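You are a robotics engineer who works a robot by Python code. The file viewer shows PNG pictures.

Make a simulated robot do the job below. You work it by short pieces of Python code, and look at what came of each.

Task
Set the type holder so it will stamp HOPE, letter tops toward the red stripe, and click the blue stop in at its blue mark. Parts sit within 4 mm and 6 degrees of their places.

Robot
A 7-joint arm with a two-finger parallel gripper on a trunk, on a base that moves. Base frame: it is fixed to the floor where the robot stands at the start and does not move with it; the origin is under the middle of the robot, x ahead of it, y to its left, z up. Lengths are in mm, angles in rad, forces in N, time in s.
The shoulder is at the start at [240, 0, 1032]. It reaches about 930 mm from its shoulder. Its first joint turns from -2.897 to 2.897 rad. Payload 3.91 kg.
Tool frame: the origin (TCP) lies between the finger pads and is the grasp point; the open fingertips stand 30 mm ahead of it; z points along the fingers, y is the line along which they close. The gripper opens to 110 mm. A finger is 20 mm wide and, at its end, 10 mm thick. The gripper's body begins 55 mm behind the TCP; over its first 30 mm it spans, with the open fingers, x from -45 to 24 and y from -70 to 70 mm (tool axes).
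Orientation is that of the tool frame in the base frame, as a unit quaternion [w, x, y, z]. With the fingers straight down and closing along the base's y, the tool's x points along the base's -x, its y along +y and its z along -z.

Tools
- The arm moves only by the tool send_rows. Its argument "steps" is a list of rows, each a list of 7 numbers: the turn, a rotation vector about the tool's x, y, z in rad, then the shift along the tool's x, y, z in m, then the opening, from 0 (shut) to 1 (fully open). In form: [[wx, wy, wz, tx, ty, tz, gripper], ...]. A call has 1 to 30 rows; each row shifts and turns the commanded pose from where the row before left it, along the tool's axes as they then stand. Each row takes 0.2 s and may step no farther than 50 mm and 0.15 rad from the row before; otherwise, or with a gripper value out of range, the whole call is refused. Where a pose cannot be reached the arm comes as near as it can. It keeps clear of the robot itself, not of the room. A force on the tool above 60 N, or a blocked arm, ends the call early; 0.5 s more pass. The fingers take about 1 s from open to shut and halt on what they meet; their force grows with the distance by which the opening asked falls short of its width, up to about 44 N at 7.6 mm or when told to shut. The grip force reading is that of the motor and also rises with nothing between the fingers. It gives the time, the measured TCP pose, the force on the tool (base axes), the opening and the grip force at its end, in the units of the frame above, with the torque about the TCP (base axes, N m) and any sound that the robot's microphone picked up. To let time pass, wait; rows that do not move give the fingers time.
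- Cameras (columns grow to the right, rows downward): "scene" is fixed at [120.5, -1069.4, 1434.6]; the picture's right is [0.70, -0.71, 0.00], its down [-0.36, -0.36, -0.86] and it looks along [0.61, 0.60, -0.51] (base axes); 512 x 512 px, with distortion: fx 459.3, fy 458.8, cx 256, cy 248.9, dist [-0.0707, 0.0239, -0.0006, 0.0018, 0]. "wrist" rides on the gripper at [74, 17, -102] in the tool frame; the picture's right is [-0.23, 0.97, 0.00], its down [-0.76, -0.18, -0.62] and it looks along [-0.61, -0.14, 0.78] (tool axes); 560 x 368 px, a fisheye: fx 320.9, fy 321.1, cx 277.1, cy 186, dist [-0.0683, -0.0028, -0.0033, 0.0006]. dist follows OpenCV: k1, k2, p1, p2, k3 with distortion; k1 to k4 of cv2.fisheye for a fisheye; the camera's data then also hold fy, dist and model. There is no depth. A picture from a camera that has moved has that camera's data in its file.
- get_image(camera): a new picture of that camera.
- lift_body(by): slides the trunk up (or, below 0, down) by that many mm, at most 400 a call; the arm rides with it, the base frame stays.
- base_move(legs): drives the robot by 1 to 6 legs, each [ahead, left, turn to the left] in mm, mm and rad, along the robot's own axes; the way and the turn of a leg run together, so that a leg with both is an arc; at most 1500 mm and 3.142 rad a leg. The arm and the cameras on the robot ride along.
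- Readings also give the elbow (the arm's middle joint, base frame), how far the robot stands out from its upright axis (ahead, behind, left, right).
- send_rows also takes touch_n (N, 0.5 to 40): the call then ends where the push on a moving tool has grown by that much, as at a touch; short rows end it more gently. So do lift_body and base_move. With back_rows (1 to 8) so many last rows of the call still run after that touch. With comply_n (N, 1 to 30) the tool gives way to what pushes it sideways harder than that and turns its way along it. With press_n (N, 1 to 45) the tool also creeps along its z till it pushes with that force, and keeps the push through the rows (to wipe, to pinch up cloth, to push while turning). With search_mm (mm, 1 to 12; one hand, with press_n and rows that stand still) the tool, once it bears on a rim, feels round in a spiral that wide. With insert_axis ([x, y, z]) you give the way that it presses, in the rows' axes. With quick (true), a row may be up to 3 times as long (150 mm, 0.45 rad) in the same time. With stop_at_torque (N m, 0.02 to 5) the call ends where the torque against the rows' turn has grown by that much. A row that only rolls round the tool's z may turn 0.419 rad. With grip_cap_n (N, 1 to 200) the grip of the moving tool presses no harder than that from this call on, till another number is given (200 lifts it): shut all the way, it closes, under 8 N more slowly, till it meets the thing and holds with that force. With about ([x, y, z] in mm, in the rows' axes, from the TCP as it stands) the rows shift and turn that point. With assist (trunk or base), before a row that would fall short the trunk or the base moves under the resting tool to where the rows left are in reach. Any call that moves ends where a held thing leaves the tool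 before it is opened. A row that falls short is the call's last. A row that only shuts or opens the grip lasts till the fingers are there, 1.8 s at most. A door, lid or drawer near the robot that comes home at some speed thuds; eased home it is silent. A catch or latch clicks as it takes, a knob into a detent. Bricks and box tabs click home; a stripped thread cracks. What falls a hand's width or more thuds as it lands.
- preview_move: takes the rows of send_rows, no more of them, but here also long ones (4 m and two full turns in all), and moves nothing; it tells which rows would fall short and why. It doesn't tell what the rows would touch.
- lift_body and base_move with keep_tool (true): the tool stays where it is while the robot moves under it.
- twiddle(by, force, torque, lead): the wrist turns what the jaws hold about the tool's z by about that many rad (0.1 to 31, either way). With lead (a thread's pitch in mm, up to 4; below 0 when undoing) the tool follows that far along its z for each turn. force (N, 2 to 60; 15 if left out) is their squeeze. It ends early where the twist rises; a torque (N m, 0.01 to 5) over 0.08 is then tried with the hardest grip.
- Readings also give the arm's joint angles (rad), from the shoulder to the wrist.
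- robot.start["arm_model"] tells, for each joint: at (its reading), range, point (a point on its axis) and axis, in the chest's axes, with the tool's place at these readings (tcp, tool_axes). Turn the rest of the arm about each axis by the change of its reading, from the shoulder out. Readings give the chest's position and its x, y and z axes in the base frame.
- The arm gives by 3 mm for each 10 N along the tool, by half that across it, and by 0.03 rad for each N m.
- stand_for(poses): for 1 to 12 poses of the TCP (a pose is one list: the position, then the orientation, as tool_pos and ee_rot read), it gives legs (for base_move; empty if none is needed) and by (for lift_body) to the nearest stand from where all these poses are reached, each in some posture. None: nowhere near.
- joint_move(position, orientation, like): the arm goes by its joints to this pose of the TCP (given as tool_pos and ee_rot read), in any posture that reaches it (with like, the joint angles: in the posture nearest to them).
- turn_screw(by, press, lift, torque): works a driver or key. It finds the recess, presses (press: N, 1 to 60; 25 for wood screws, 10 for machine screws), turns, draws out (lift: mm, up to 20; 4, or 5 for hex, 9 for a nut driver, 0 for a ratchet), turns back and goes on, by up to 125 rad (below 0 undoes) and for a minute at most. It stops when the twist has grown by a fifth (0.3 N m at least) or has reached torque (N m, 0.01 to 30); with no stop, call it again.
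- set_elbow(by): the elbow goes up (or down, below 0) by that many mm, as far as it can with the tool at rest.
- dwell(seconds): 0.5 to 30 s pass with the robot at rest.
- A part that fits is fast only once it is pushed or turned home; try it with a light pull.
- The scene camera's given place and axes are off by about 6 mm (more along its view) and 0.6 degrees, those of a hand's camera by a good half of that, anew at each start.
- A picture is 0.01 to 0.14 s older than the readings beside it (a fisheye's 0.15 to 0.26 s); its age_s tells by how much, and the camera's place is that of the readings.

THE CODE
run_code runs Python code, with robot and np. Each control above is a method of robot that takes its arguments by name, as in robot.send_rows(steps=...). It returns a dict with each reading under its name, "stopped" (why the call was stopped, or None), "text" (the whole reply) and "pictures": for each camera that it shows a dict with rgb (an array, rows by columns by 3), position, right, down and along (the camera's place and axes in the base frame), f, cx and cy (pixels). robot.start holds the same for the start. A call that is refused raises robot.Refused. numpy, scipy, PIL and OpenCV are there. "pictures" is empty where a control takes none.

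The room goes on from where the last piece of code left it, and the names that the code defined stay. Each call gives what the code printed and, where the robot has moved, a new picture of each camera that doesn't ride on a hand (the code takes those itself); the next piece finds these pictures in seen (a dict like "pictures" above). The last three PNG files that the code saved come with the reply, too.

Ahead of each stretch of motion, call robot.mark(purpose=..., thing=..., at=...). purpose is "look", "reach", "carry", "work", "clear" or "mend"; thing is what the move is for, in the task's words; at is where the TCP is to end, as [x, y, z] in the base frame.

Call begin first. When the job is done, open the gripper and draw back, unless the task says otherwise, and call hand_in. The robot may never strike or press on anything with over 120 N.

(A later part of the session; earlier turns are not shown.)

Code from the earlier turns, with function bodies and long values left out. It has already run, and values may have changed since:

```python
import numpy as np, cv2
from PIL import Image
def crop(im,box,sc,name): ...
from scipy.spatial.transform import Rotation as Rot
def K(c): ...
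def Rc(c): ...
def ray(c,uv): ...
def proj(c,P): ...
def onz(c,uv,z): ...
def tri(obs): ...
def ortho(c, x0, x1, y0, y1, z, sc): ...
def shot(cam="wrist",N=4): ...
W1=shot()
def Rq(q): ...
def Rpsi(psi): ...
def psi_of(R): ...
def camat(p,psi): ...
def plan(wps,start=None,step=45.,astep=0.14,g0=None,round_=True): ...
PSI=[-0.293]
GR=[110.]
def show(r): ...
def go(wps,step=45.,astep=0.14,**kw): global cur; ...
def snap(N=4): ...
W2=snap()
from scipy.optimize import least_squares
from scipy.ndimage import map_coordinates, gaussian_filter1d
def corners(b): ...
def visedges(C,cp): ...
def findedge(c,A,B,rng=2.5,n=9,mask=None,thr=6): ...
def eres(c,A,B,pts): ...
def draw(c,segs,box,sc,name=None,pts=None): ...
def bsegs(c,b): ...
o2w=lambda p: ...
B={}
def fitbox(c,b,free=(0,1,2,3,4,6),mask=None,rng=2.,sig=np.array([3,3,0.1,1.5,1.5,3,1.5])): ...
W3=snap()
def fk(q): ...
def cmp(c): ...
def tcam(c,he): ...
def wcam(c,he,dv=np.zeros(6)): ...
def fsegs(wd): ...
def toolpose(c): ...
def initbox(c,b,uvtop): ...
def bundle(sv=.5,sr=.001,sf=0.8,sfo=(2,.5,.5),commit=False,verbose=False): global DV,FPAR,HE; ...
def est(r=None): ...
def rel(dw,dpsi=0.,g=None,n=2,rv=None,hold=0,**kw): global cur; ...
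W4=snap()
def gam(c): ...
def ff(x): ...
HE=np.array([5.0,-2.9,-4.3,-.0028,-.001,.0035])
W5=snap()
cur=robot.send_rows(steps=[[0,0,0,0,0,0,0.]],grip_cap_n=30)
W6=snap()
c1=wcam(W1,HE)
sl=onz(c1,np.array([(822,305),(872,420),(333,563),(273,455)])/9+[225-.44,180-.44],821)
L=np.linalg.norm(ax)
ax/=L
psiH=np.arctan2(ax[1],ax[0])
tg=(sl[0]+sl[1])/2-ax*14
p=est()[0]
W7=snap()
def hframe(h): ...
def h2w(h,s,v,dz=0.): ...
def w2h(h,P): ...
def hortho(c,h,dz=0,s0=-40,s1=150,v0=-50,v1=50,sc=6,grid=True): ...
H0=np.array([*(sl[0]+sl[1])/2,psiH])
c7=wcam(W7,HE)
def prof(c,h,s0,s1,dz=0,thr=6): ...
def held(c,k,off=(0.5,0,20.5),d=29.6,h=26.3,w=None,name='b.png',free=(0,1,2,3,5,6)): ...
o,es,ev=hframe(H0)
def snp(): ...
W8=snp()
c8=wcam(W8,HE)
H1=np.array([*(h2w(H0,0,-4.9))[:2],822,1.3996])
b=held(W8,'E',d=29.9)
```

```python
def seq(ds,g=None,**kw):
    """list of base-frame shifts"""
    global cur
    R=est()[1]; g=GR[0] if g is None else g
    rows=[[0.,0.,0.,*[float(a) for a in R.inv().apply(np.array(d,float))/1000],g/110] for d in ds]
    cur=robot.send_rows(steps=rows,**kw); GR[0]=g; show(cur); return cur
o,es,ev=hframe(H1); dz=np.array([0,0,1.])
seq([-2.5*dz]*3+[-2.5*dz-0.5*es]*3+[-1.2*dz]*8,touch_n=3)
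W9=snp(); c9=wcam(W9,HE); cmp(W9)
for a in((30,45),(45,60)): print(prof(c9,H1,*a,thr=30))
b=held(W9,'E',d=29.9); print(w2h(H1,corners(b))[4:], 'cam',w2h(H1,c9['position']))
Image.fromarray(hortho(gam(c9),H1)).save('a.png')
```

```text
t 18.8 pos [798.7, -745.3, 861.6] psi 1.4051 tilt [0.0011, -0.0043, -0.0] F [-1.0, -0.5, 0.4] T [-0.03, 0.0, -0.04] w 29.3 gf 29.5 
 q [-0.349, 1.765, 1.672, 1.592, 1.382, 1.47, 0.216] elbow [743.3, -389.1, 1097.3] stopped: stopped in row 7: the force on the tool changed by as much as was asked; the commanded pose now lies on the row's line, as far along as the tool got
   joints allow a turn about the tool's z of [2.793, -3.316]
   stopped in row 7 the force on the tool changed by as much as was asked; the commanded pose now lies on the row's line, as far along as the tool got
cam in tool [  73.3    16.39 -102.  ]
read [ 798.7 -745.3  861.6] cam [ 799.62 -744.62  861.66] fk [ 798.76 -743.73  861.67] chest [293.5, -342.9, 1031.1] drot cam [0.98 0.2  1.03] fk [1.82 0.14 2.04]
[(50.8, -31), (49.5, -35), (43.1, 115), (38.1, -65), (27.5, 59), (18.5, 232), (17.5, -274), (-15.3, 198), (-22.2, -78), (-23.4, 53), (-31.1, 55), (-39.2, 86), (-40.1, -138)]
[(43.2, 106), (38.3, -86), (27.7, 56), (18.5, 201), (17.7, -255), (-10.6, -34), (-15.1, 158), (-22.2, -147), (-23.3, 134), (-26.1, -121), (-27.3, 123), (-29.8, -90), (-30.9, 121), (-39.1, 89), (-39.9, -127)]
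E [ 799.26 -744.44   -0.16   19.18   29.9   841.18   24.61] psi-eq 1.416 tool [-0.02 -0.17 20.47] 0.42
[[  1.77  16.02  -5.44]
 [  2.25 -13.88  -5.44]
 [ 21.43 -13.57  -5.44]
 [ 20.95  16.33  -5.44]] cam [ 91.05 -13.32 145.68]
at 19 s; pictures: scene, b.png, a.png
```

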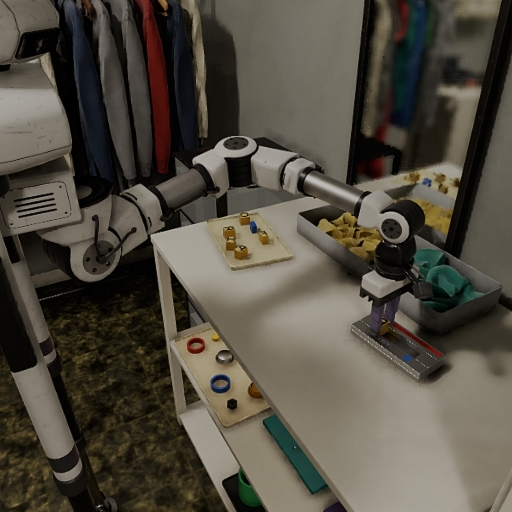

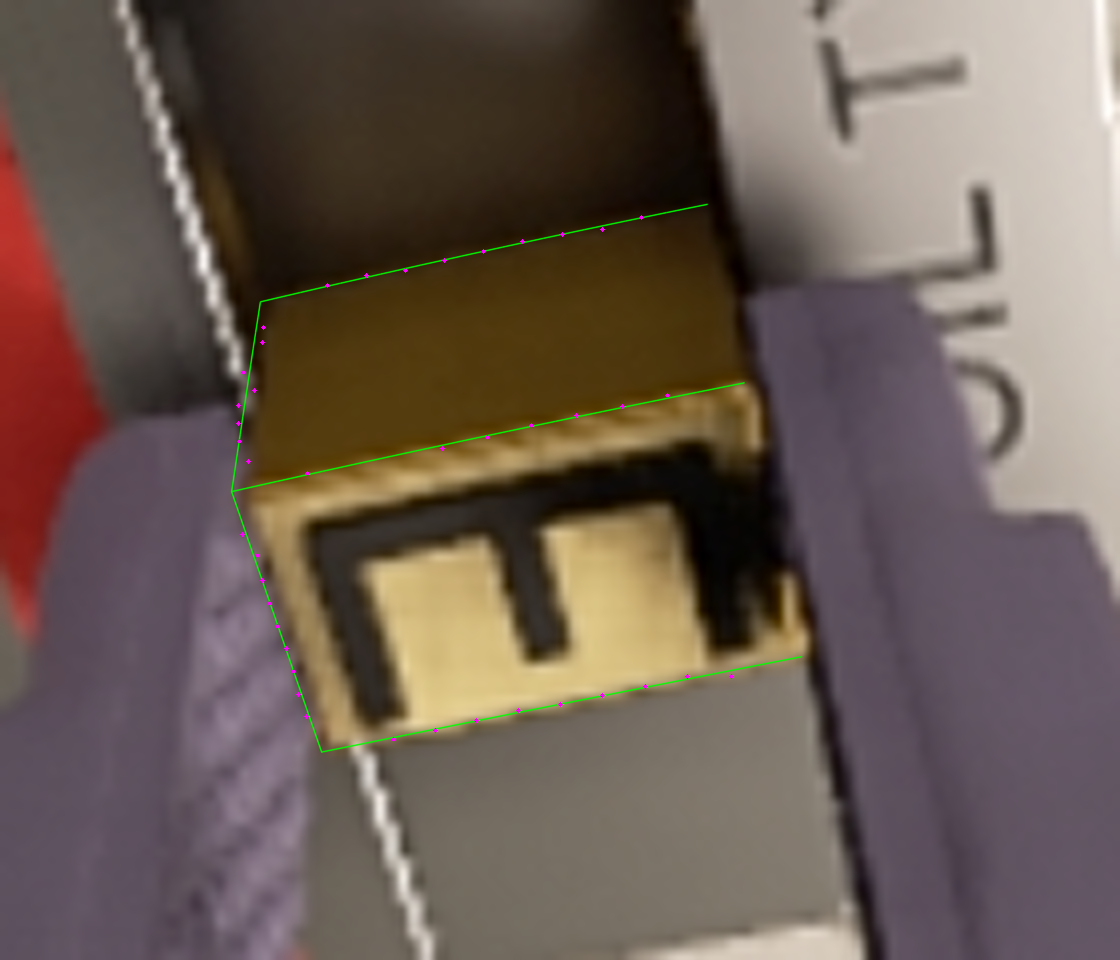

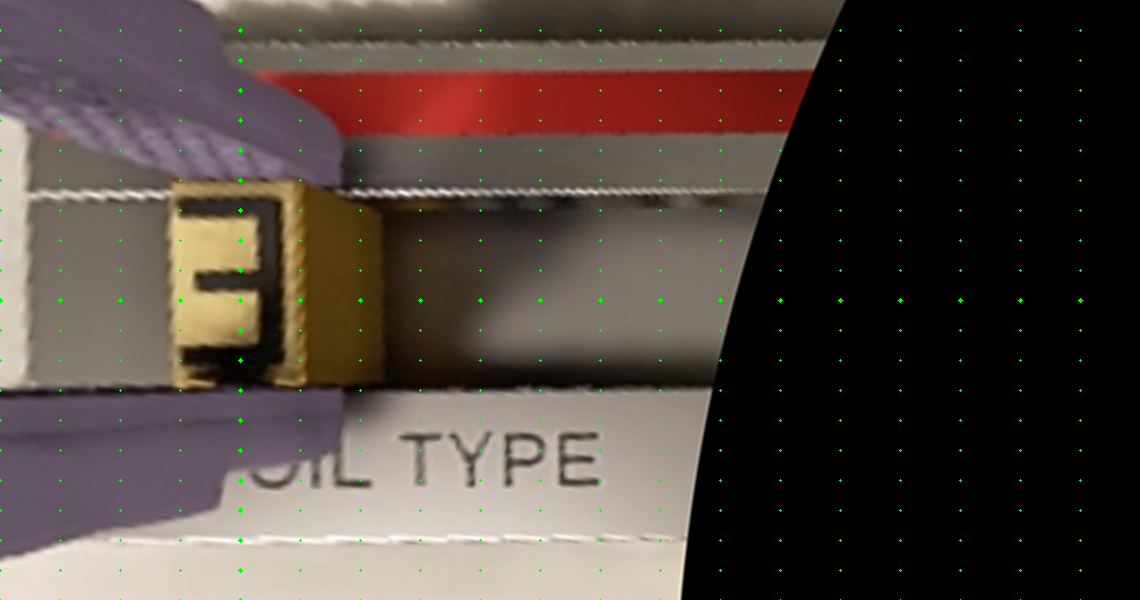

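```python
seq([-0.8*es+0.2*dz]*2+[-0.8*es]*6,touch_n=2.5)
W10=snp(); c10=wcam(W10,HE); cmp(W10)
for a in((30,45),(45,60)): print(prof(c10,H1,*a,thr=30))
b=held(W10,'E',d=29.9); print(w2h(H1,corners(b))[4:], 'cam',w2h(H1,c10['position']))
Image.fromarray(hortho(gam(c10),H1)).save('a.png')
S2=shot('scene'); crop(gam(S2)['rgb'],(340,285,460,385),8,'c.png')
```

```text
t 19.9 pos [798.6, -743.7, 862.5] psi 1.4051 tilt [0.0011, -0.0043, -0.0] F [-0.3, -1.2, -1.5] T [-0.04, 0.01, -0.03] w 29.3 gf 29.4 
 q [-0.353, 1.765, 1.67, 1.595, 1.382, 1.47, 0.216] elbow [745.8, -386.1, 1098.3] stopped: stopped in row 3: the force on the tool changed by as much as was asked; the commanded pose now lies on the row's line, as far along as the tool got
   joints allow a turn about the tool's z of [2.793, -3.316]
   stopped in row 3 the force on the tool changed by as much as was asked; the commanded pose now lies on the row's line, as far along as the tool got
cam in tool [  73.56   16.75 -102.4 ]
read [ 798.6 -743.7  862.5] cam [ 799.13 -743.1   863.06] fk [ 799.08 -742.6   862.15] chest [293.6, -342.9, 1031.1] drot cam [2.44 0.55 0.37] fk [0.53 0.44 2.73]
[(50.7, -31), (49.9, -31), (43.3, 109), (38.3, -66), (27.8, 58), (18.7, 225), (17.8, -284), (-15.1, 175), (-22.2, -72), (-23.4, 46), (-30.9, 49), (-39.1, 83), (-39.9, -135)]
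[(43.4, 101), (38.5, -86), (27.9, 55), (18.8, 172), (17.8, -237), (-10.4, -33), (-14.9, 182), (-22.0, -142), (-23.2, 135), (-25.9, -103), (-27.2, 111), (-29.6, -89), (-30.8, 113), (-39.0, 89), (-39.7, -114), (-40.5, 31)]
E [ 799.09 -743.03   -0.16   19.13   29.9   842.04   24.81] psi-eq 1.411 tool [-0.05 -0.05 20.45] 0.47
[[  0.5   15.65  -4.77]
 [  0.84 -14.24  -4.77]
 [ 19.97 -14.03  -4.77]
 [ 19.63  15.87  -4.77]] cam [ 89.73 -13.58 146.53]
at 20 s; pictures: scene, b.png, a.png, c.png
```

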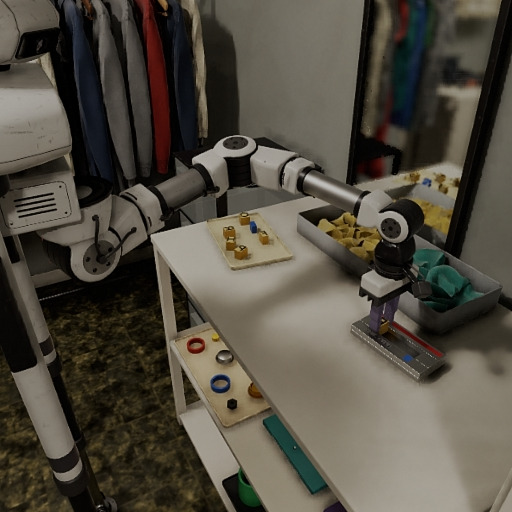

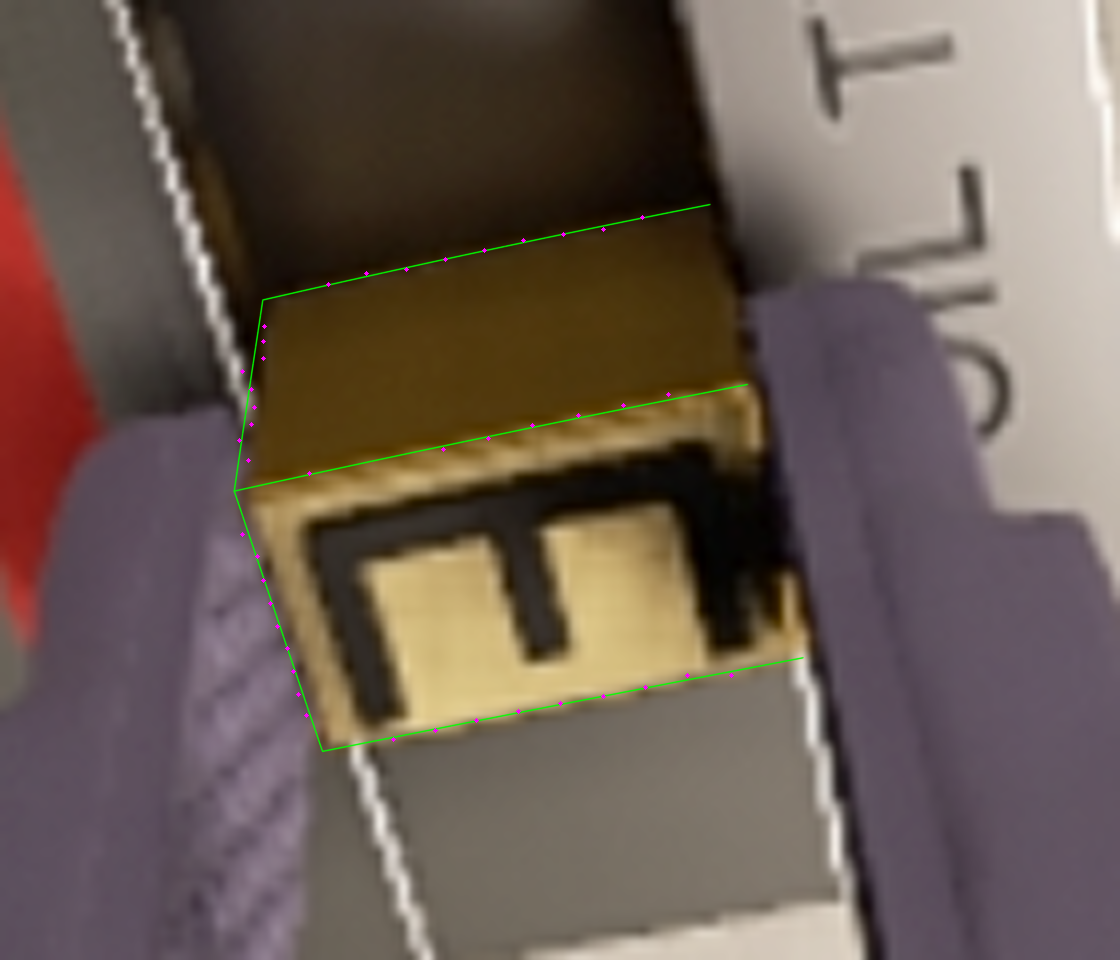

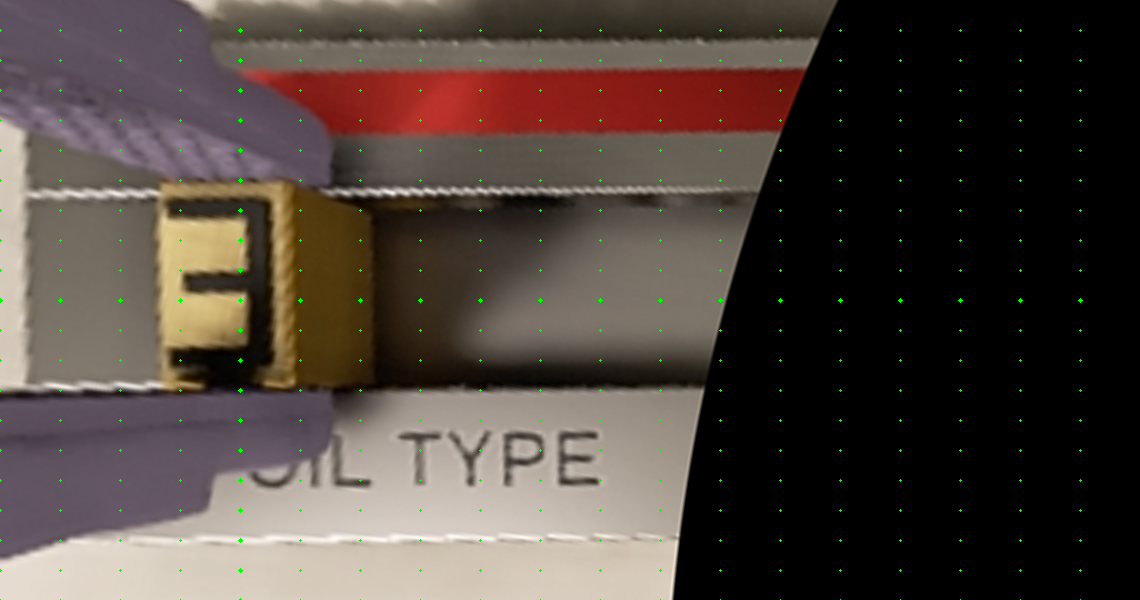

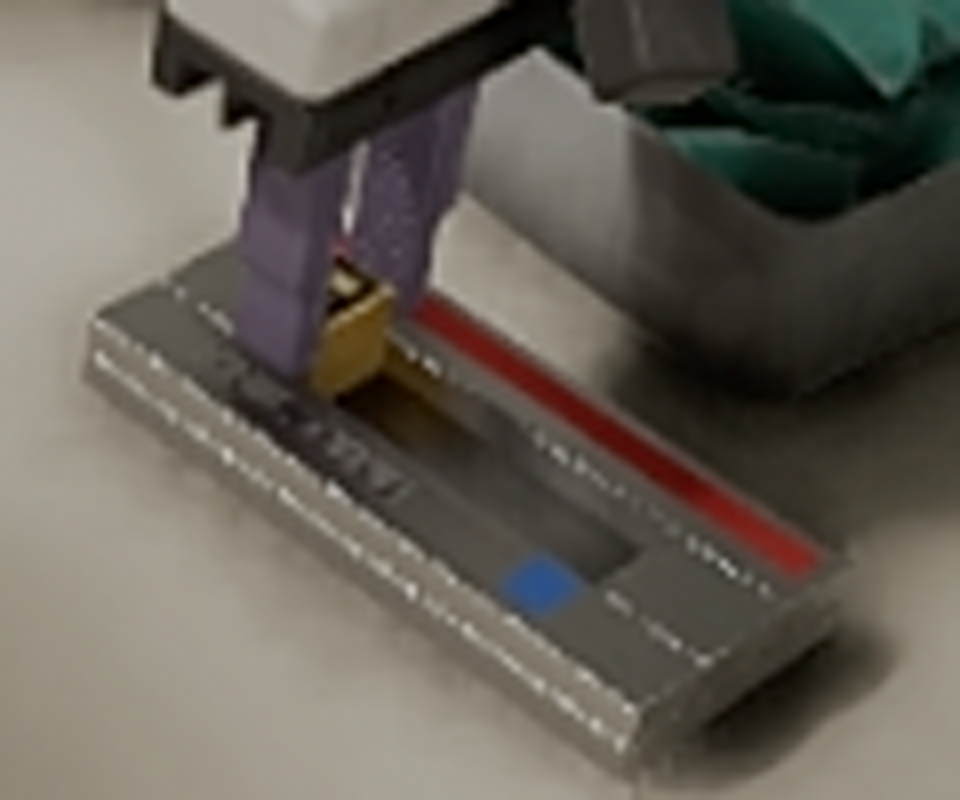

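```python
p=est()[0]
robot.mark(purpose="clear",thing="type piece E",at=[float(p[0]),float(p[1]),890])
seq([[0,0,0]],g=46)
W11=snp(); c11=wcam(W11,HE)
b=held(W11,'E',d=29.7); print(w2h(H1,corners(b))[4:], 'cam',w2h(H1,c11['position']))
print(prof(c11,H1,30,45,thr=30))
bP=B['P']; psP=bP[2]+np.pi/2+0.008
def gpos(b,ps,off): return np.array([b[0],b[1]])+np.array([0,-1.5])-off*np.array([np.cos(ps),np.sin(ps)])
g=gpos(bP,psP,2.0)
robot.mark(purpose="reach",thing="type piece P",at=[float(g[0]),float(g[1]),853])
p=est()[0]
go([([p[0],p[1],884],PSI[0],46),([p[0]+2,p[1]+50,902],PSI[0]+0.03,46),([g[0]-2,g[1]-45,893],psP-0.03,46),([g[0],g[1],869],psP,46)])
W12=snp(); cmp(W12)
crop(W12['rgb'],(130,30,450,290),4,'a.png')
```

```text
t 20.6 pos [798.7, -743.7, 862.5] psi 1.4051 tilt [0.0011, -0.0043, -0.0] F [0.4, 0.2, -0.6] T [-0.01, 0.03, -0.01] w 46.3 gf 0.0 
 q [-0.353, 1.765, 1.67, 1.595, 1.382, 1.47, 0.218] elbow [745.8, -386.1, 1098.3] stopped: None
   mean force [-0.25, -0.22, -0.76]
   joints allow a turn about the tool's z of [2.793, -3.316]
cam in tool [  73.56   16.75 -102.5 ]
E [ 798.64 -743.11   -0.16   19.03   29.7   841.95   24.97] psi-eq 1.414 tool [ 0.09  0.42 20.65] 0.27
[[  0.67  15.1   -5.02]
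 [  1.1  -14.6   -5.02]
 [ 20.12 -14.33  -5.02]
 [ 19.7   15.37  -5.02]] cam [ 89.71 -13.59 146.64]
[(43.3, 118), (38.4, -66), (27.8, -63), (18.7, 253), (17.7, -309), (-15.1, 180), (-22.2, -78), (-23.3, 49), (-30.9, 49), (-39.2, 87), (-40.1, -146)]
t 23.4 pos [811.1, -324.1, 866.8] psi 1.7265 tilt [-0.0026, -0.003, 0.0] F [0.4, 0.0, -0.2] T [-0.01, 0.01, 0.0] w 46.3 gf 0.1 
 q [-1.456, 1.775, 1.581, 2.079, 1.4, 1.459, 0.508] elbow [559.5, -60.8, 1105.1] stopped: None
   joints allow a turn about the tool's z of [2.443, -2.618]
cam in tool [  73.36   17.38 -102.12]
read [ 811.1 -324.1  866.8] cam [ 811.06 -323.38  866.99] fk [ 811.2  -324.02  866.27] chest [293.5, -342.9, 1031.2] drot cam [ 0.89 -0.95 -0.45] fk [ 1.39 -2.22 -0.74]
at 23 s; pictures: scene, b.png, a.png
```

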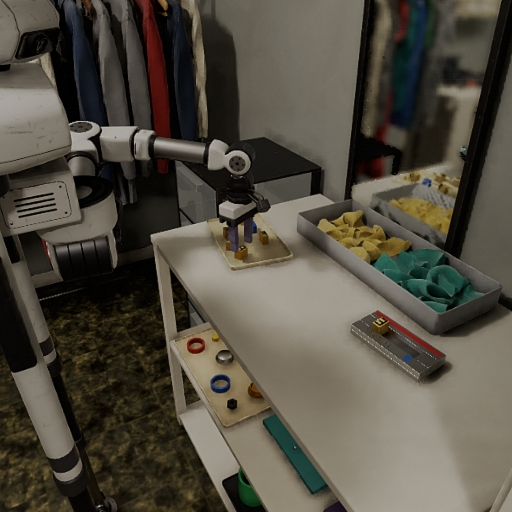

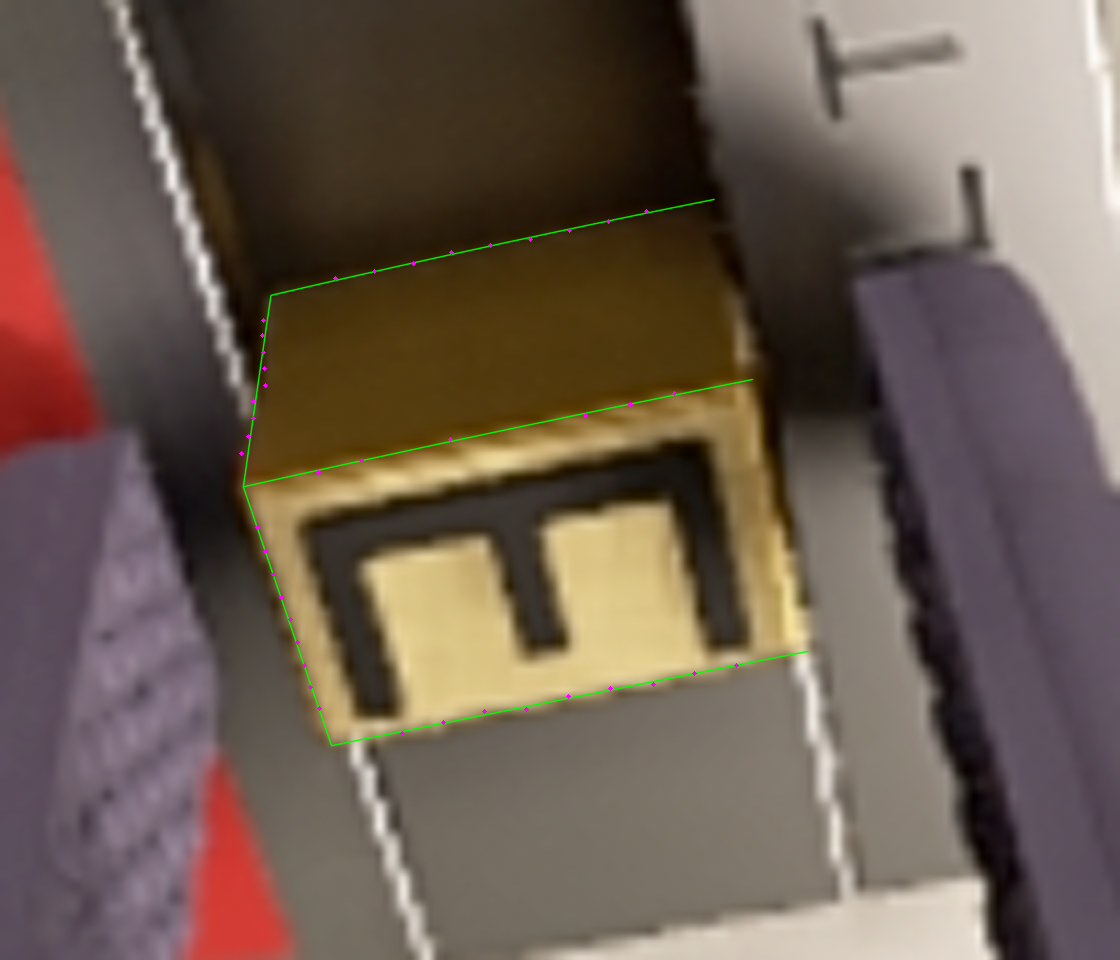

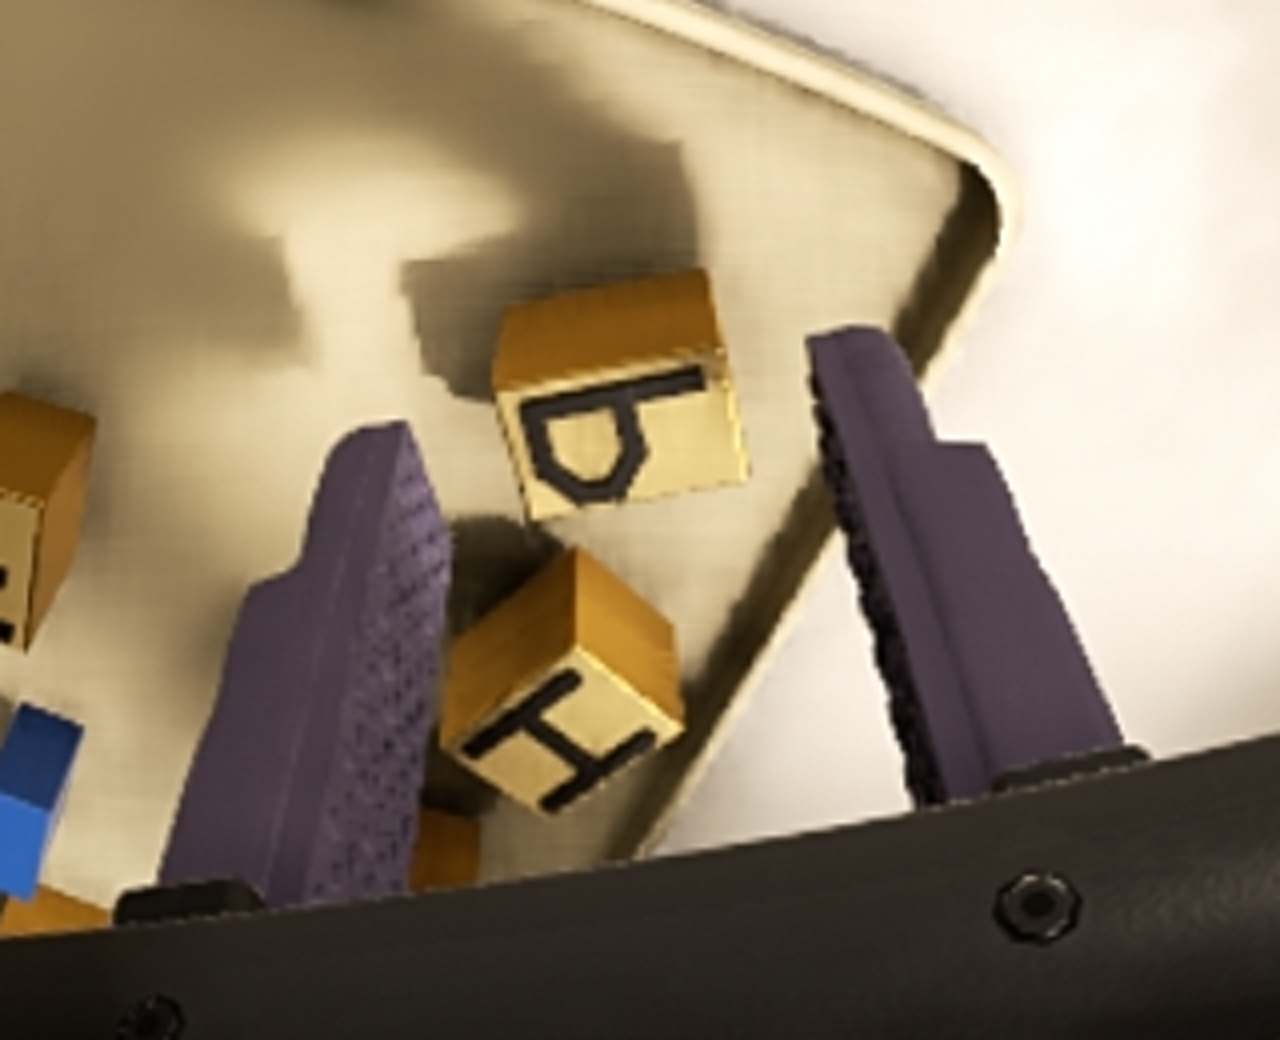

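```python
def visedges(C,cp):
    ctr=C.mean(0); fv=[]
    for i in range(4):
        j=(i+1)%4; m=(C[i]+C[j]+C[i+4]+C[j+4])/4; nn=m-ctr; nn/=np.linalg.norm(nn); e=cp-m
        fv.append(nn@e/np.linalg.norm(e))
    E=[]
    for i in range(4):
        j=(i+1)%4
        if not(0.02<fv[i]<0.07):E.append((i,j))
        if fv[i]>0.07:E.append((i+4,j+4))
        if (fv[i]>0.07 and fv[i-1]<0.02) or (fv[i-1]>0.07 and fv[i]<0.02):E.append((i,i+4))
    return E
for c,z in((W4,33),(W5,20.5),(W11,20.5)): held(c,'E',off=(0.5,0.5,z),d=29.7,h=25.5)
b=held(W12,'P',off=(-2.5,0.5,36),d=29.7,h=25.5)
b=held(W12,'P',off=(-2.5,0.5,36),d=29.7,h=25.5,free=(0,1,2,3,4,6),name='a.png')
```

```text
E [ 897.48 -174.34    0.58   17.99   29.7   831.73   27.76] psi-eq 2.155 tool [ 0.48  0.69 34.43] 0.43
E [ 896.47 -174.24    0.6    16.32   29.7   828.7    25.81] psi-eq 2.173 tool [-1.19  0.34 23.91] 0.33
E [ 798.87 -742.71   -0.15   19.12   29.7   841.25   25.07] psi-eq 1.417 tool [-0.34  0.27 21.35] 0.42
P [ 811.05 -321.13    0.16   20.52   29.7   830.14   26.66] psi-eq 1.726 tool [-2.79 -0.21 36.5 ] 0.53
P [ 810.76 -321.5     0.15   20.53   29.02  830.64   26.37] psi-eq 1.725 tool [-2.47  0.14 36.  ] 0.52
at 23 s; pictures: b.png, a.png
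```

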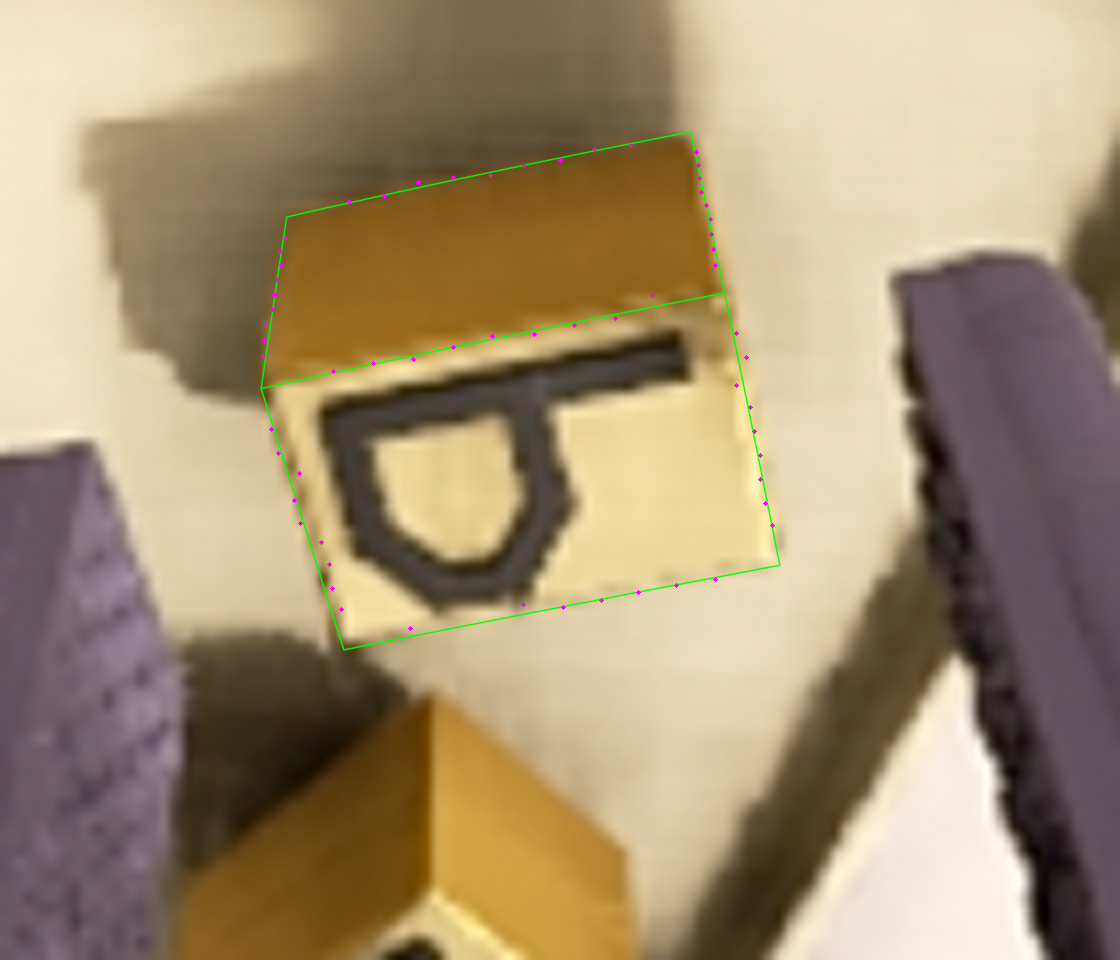

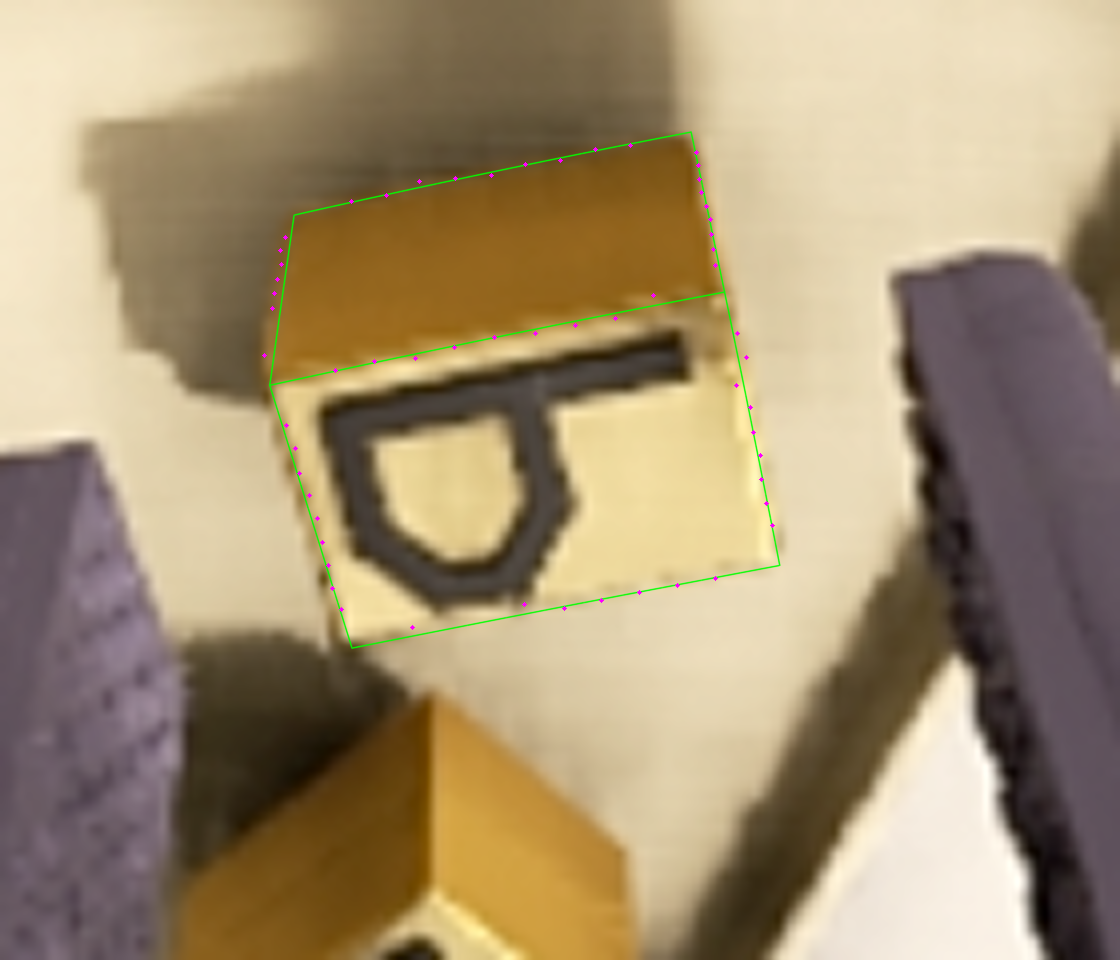

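```python
def grab(d,dpsi=0.,n=3):
    global cur
    R=est()[1]; rows=[[0.,0.,-dpsi/n,*[float(a) for a in R.inv().apply(np.array(d,float)/n)/1000],GR[0]/110]]*n+[[0,0,0,0,0,0,GR[0]/110],[0,0,0,0,0,0,0.]]
    cur=robot.send_rows(steps=rows,grip_cap_n=30); GR[0]=0; PSI[0]+=dpsi; show(cur)
    if 'RC' in globals(): RC[0]=RC[0]*Rot.from_rotvec([0,0,-dpsi])
grab([0,0,-14])
W13=snp(); b=held(W13,'P',off=(-2.3,0.3,21),d=29.7,h=25.5)
# reconstruct the commanded orientation
def er(R): ps=psi_of(R); return round(ps,4),(R*Rpsi(ps).inv()).as_rotvec()*1000
Rcmd=Rpsi(-0.294)
for c,ps,c2_,tgt in((W1,0.7,W2,[835,-270,945]),(W2,2.13,W3,[901,-168,882]),(W6,psiH,W7,[*tg[:2],890]),(W11,psP,W12,[*g,869])):
    if c is W6: Rcmd=Rcmd*Rot.from_rotvec([0,0,-0.025])
    Rm=Rq(c['st']['ee_rot']); dd=(Rcmd*Rm.inv()).apply(np.array(tgt)-c['st']['tool_pos'])
    Rcmd=Rcmd*Rm.inv()*Rpsi(ps)
    print('cmd',er(Rcmd),'meas',er(Rot.from_matrix(c2_['tp'][1])),'pred err',c2_['tp'][0]-c['tp'][0]-dd,'plain err',c2_['tp'][0]-c['tp'][0]-(np.array(tgt)-c['st']['tool_pos']))
```

```text
t 25.9 pos [810.8, -324.5, 853.7] psi 1.7365 tilt [-0.0024, -0.0059, 0.0] F [-0.3, -0.1, 0.0] T [0.03, 0.0, 0.04] w 29.6 gf 25.8 
 q [-1.452, 1.761, 1.609, 2.084, 1.426, 1.442, 0.492] elbow [564.3, -62.3, 1100.1] stopped: None
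   mean force [-0.18, -0.09, 0.19]
   joints allow a turn about the tool's z of [2.443, -3.316]
cam in tool [  74.44   17.72 -102.25]
P [ 809.91 -320.97    0.19   21.78   29.7   830.49   22.98] psi-eq 1.757 tool [-3.68  0.25 23.01] 0.35
cmd (np.float64(0.6991), array([ 1.98, -0.29,  0.  ])) meas (np.float64(0.6967), array([4.42, 2.35, 0.  ])) pred err [-0.8   0.98 -0.06] plain err [-0.44  1.    0.77]
cmd (np.float64(2.1331), array([-2.97, -4.24,  0.  ])) meas (np.float64(2.1321), array([-3.03,  0.71, -0.  ])) pred err [ 1.35 -2.83 -0.34] plain err [ 1.31 -2.81 -0.37]
cmd (np.float64(1.4074), array([ 0.55, -6.13, -0.  ])) meas (np.float64(1.4047), array([ 3.96, -3.95, -0.01])) pred err [-0.53 -0.34 -0.67] plain err [-3.73  0.14 -1.59]
cmd (np.float64(1.7319), array([-0.52, -1.79,  0.  ])) meas (np.float64(1.7261), array([-1.84, -4.1 ,  0.  ])) pred err [-0.09  1.06 -2.26] plain err [-1.05  1.1  -2.46]
at 26 s; pictures: scene, b.png
```

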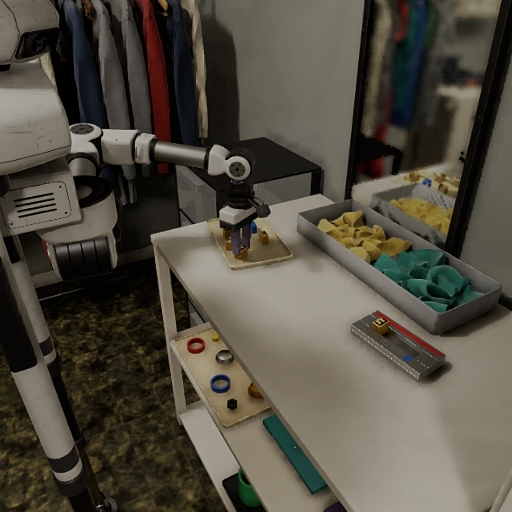

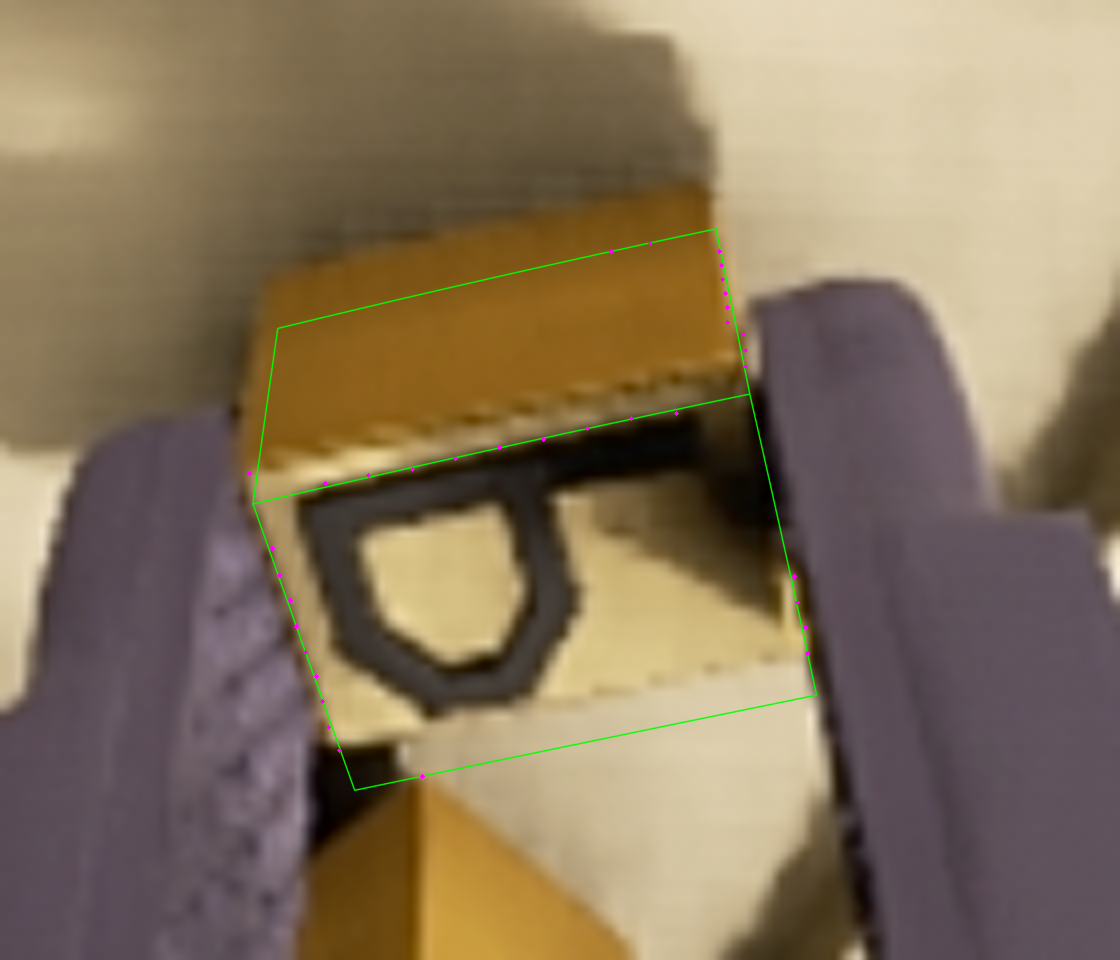

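```python
def held2(c,k,uvs,w,d=29.7,h=25.7,z=21.,name='b.png',sc=8,org=(220,80)):
    # uvs: near-left top, near-right top, far-right top, far-left top, near-left bottom, near-right bottom in crop px
    p,R=c['tp']; cc=wcam(gam(c),HE); u=(np.array(uvs)+.5)/sc-.5+org
    P=p+R@np.array([0,0,z]); b=np.array([P[0],P[1],psi_of(Rot.from_matrix(R))-np.pi/2,w,d,P[2],h])
    def f(x):
        bb=b.copy(); bb[[0,1,2,5]]=x; return (proj(cc,corners(bb)[[3,2,1,0,7,6]])-u).ravel()
    s=least_squares(f,b[[0,1,2,5]]); b[[0,1,2,5]]=s.x
    off=R.T@(np.array([b[0],b[1],b[5]])-p); print('corners',off,np.round(s.fun,1))
    return held(c,k,off=off,d=d,h=h,w=w,name=name)
b=held2(W13,'P',[(238,478),(748,358),(806,660),(332,748),(268,280),(712,180)],21)
```

```text
corners [-0.26  0.28 21.6 ] [ 0.  -1.  -0.3  0.4  0.3  0.   0.5  0.8  0.  -0.3 -0.5  0.1]
P [ 810.57 -323.48    0.18   19.97   29.7   830.41   27.69] psi-eq 1.747 tool [-1.1   0.02 23.1 ] 0.59
at 26 s; pictures: b.png
```

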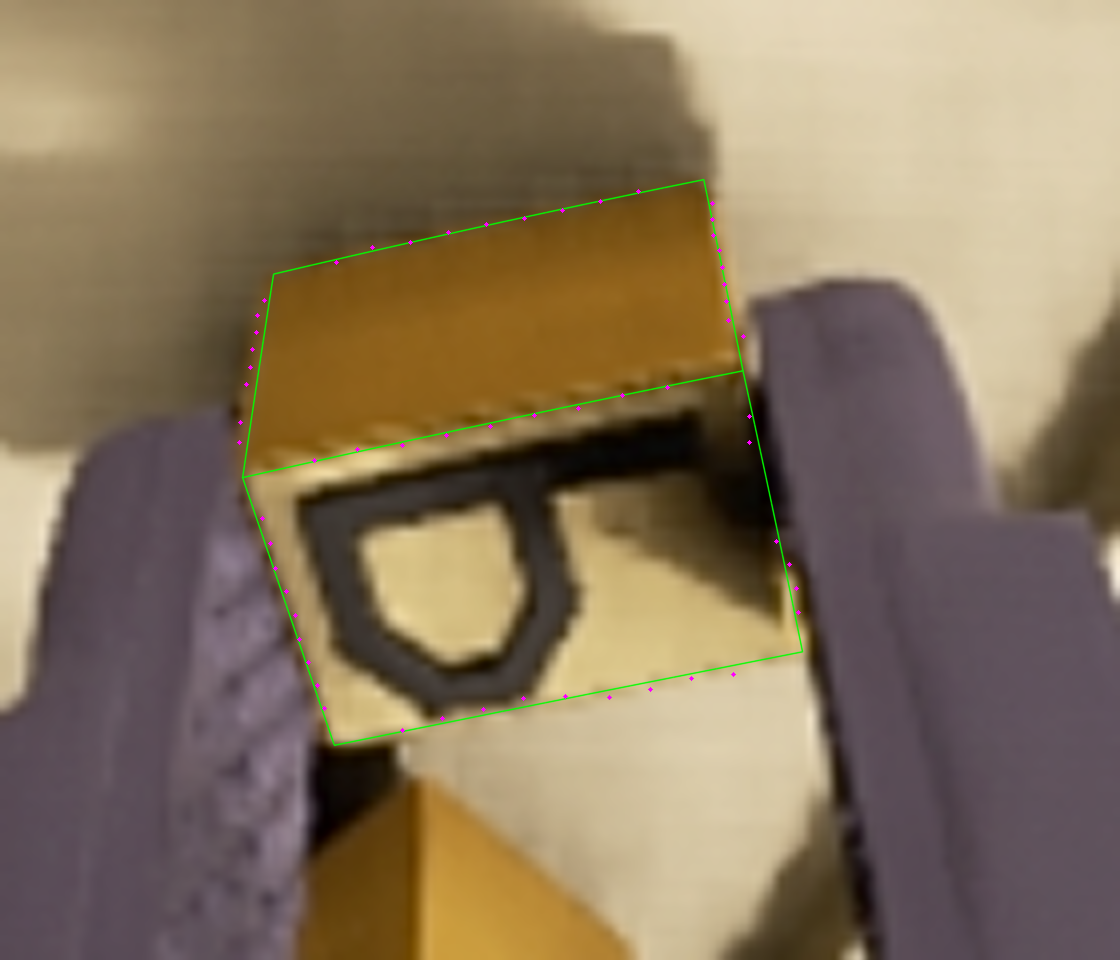

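```python
RC=[Rcmd]
def qof(R): q=R.as_quat(); return [q[3],q[0],q[1],q[2]]
def go(wps,step=45.,astep=0.14,hold=1,**kw):
    global cur
    rows=plan(wps,start=dict(tool_pos=est()[0],ee_rot=qof(RC[0])),step=step,astep=astep)
    rows+=[[0,0,0,0,0,0,rows[-1][6]]]*hold
    assert len(rows)<=30,len(rows)
    t=robot.preview_move(steps=rows)['text']; assert 'every row is in reach' in t,t
    cur=robot.send_rows(steps=rows,**kw); PSI[0]=wps[-1][1]; GR[0]=wps[-1][2]; RC[0]=Rpsi(PSI[0]); show(cur); print('landing err',est()[0]-wps[-1][0]); return cur
def hp(s,v,z): q=h2w(H1,s,v); return [float(q[0]),float(q[1]),float(z)]
def carry(name,s,v,z,zend,ps=1.404):
    p=est()[0]; a=PSI[0]
    robot.mark(purpose="carry",thing=name,at=hp(s-3,v,zend))
    d=np.array(hp(s,v,0))-p; d[2]=0; d/=np.linalg.norm(d)
    go([([p[0],p[1],884],a,0),([p[0]+45*d[0],p[1]+45*d[1],912],a+(ps-a)*0.1,0),(hp(s-60,v,916),ps+(a-ps)*0.06,0),(hp(s,v,901),ps,0),(hp(s,v,z),ps,0)])
# check the discrete path
def dry(wps):
    rows=plan(wps,start=dict(tool_pos=est()[0],ee_rot=qof(RC[0]))); p=est()[0];R=RC[0];o=[]
    for r_ in rows: p=p+R.apply(r_[3:6])*1000; R=R*Rot.from_rotvec(r_[:3]); o.append(w2h(H1,p)+[0,0,822])
    return np.array(o)
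p=est()[0];a=PSI[0];s=35.5;v=0.3;ps=1.404
print(dry([([p[0],p[1],884],a,0),([p[0],p[1]-45,912],a+(ps-a)*0.1,0),(hp(s-60,v,916),ps+(a-ps)*0.06,0),(hp(s,v,901),ps,0),(hp(s,v,879),ps,0)]))
```

```text
[[-404.24  -59.05  875.32]
 [-379.63  -54.79  907.11]
 [-336.8   -47.49  912.9 ]
 [-293.24  -40.34  913.86]
 [-249.66  -33.33  914.51]
 [-206.06  -26.42  914.99]
 [-162.44  -19.61  915.37]
 [-118.79  -12.94  915.66]
 [ -75.12   -6.49  915.87]
 [ -31.37   -0.52  916.  ]
 [  12.39    1.52  911.95]
 [  35.5     0.3   894.45]
 [  35.5     0.3   879.  ]]
at 26 s; pictures: none, as the robot has not moved
```

```python
def carry(name,s,v,z,zend,ps=1.404):
    p=est()[0]; a=PSI[0]
    robot.mark(purpose="carry",thing=name,at=hp(s-3,v,zend))
    d=np.array(hp(s,v,0))-p; d[2]=0; d/=np.linalg.norm(d)
    go([([p[0],p[1],886],a,0),([p[0]+45*d[0],p[1]+45*d[1],915],a+(ps-a)*0.1,0),(hp(s-55,v,925),ps+(a-ps)*0.06,0),(hp(s,v,909),ps,0),(hp(s,v,z),ps,0)])
carry("type piece P",35.5,0.3,878,863)
def look(k,off,w):
    c=snp(); cc=wcam(c,HE); s=w2h(H1,c['tp'][0])[0]
    for a in((s+15,s+30),(s+30,s+45),(s+45,s+55)): print([x for x in prof(cc,H1,*a,thr=50) if x[0]>-20 or x[0]<-37])
    b=held(c,k,off=off,d=29.7,h=25.7,w=w,free=(0,1,2)); print(w2h(H1,corners(b))[4:], 'cam',w2h(H1,cc['position']),'tcp',w2h(H1,c['tp'][0]))
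    Image.fromarray(hortho(gam(cc),H1)).save('a.png'); return c
W14=look('P',(-0.5,0.3,22),21)
```

```text
t 29.1 pos [794.2, -769.4, 879.0] psi 1.4023 tilt [-0.0031, -0.0026, 0.0] F [0.6, 0.2, -1.5] T [-0.02, 0.01, 0.01] w 29.6 gf 25.9 
 q [-0.284, 1.798, 1.677, 1.529, 1.339, 1.473, 0.223] elbow [739.9, -410.9, 1107.6] stopped: None
   joints allow a turn about the tool's z of [2.793, -3.316]
landing err [-0.06 -0.99  0.3 ]
cam in tool [  73.62   18.25 -102.87]
[(47.6, -74), (40.0, 89), (35.3, -64), (25.2, 50), (16.6, 121), (15.5, -178), (-15.7, 161), (-38.6, 112), (-39.6, -133)]
[(40.3, 92), (35.4, -73), (25.4, 52), (15.8, -61), (-15.6, 152), (-38.5, 98), (-39.4, -97)]
[(40.1, 73), (35.5, -83), (25.4, 65), (16.9, 129), (15.7, -228), (13.9, 56), (-15.4, 161), (-38.5, 74)]
P [ 793.55 -768.85   -0.16   21.     29.7   856.79   25.7 ] psi-eq 1.414 tool [ 0.01  0.44 22.  ] 0.53
[[ 25.91  14.46   9.09]
 [ 26.33 -15.24   9.09]
 [ 47.33 -14.94   9.09]
 [ 46.91  14.76   9.09]] cam [115.32 -14.34 163.25] tcp [36.56  0.14 56.79]
at 29 s; pictures: scene, b.png, a.png
```

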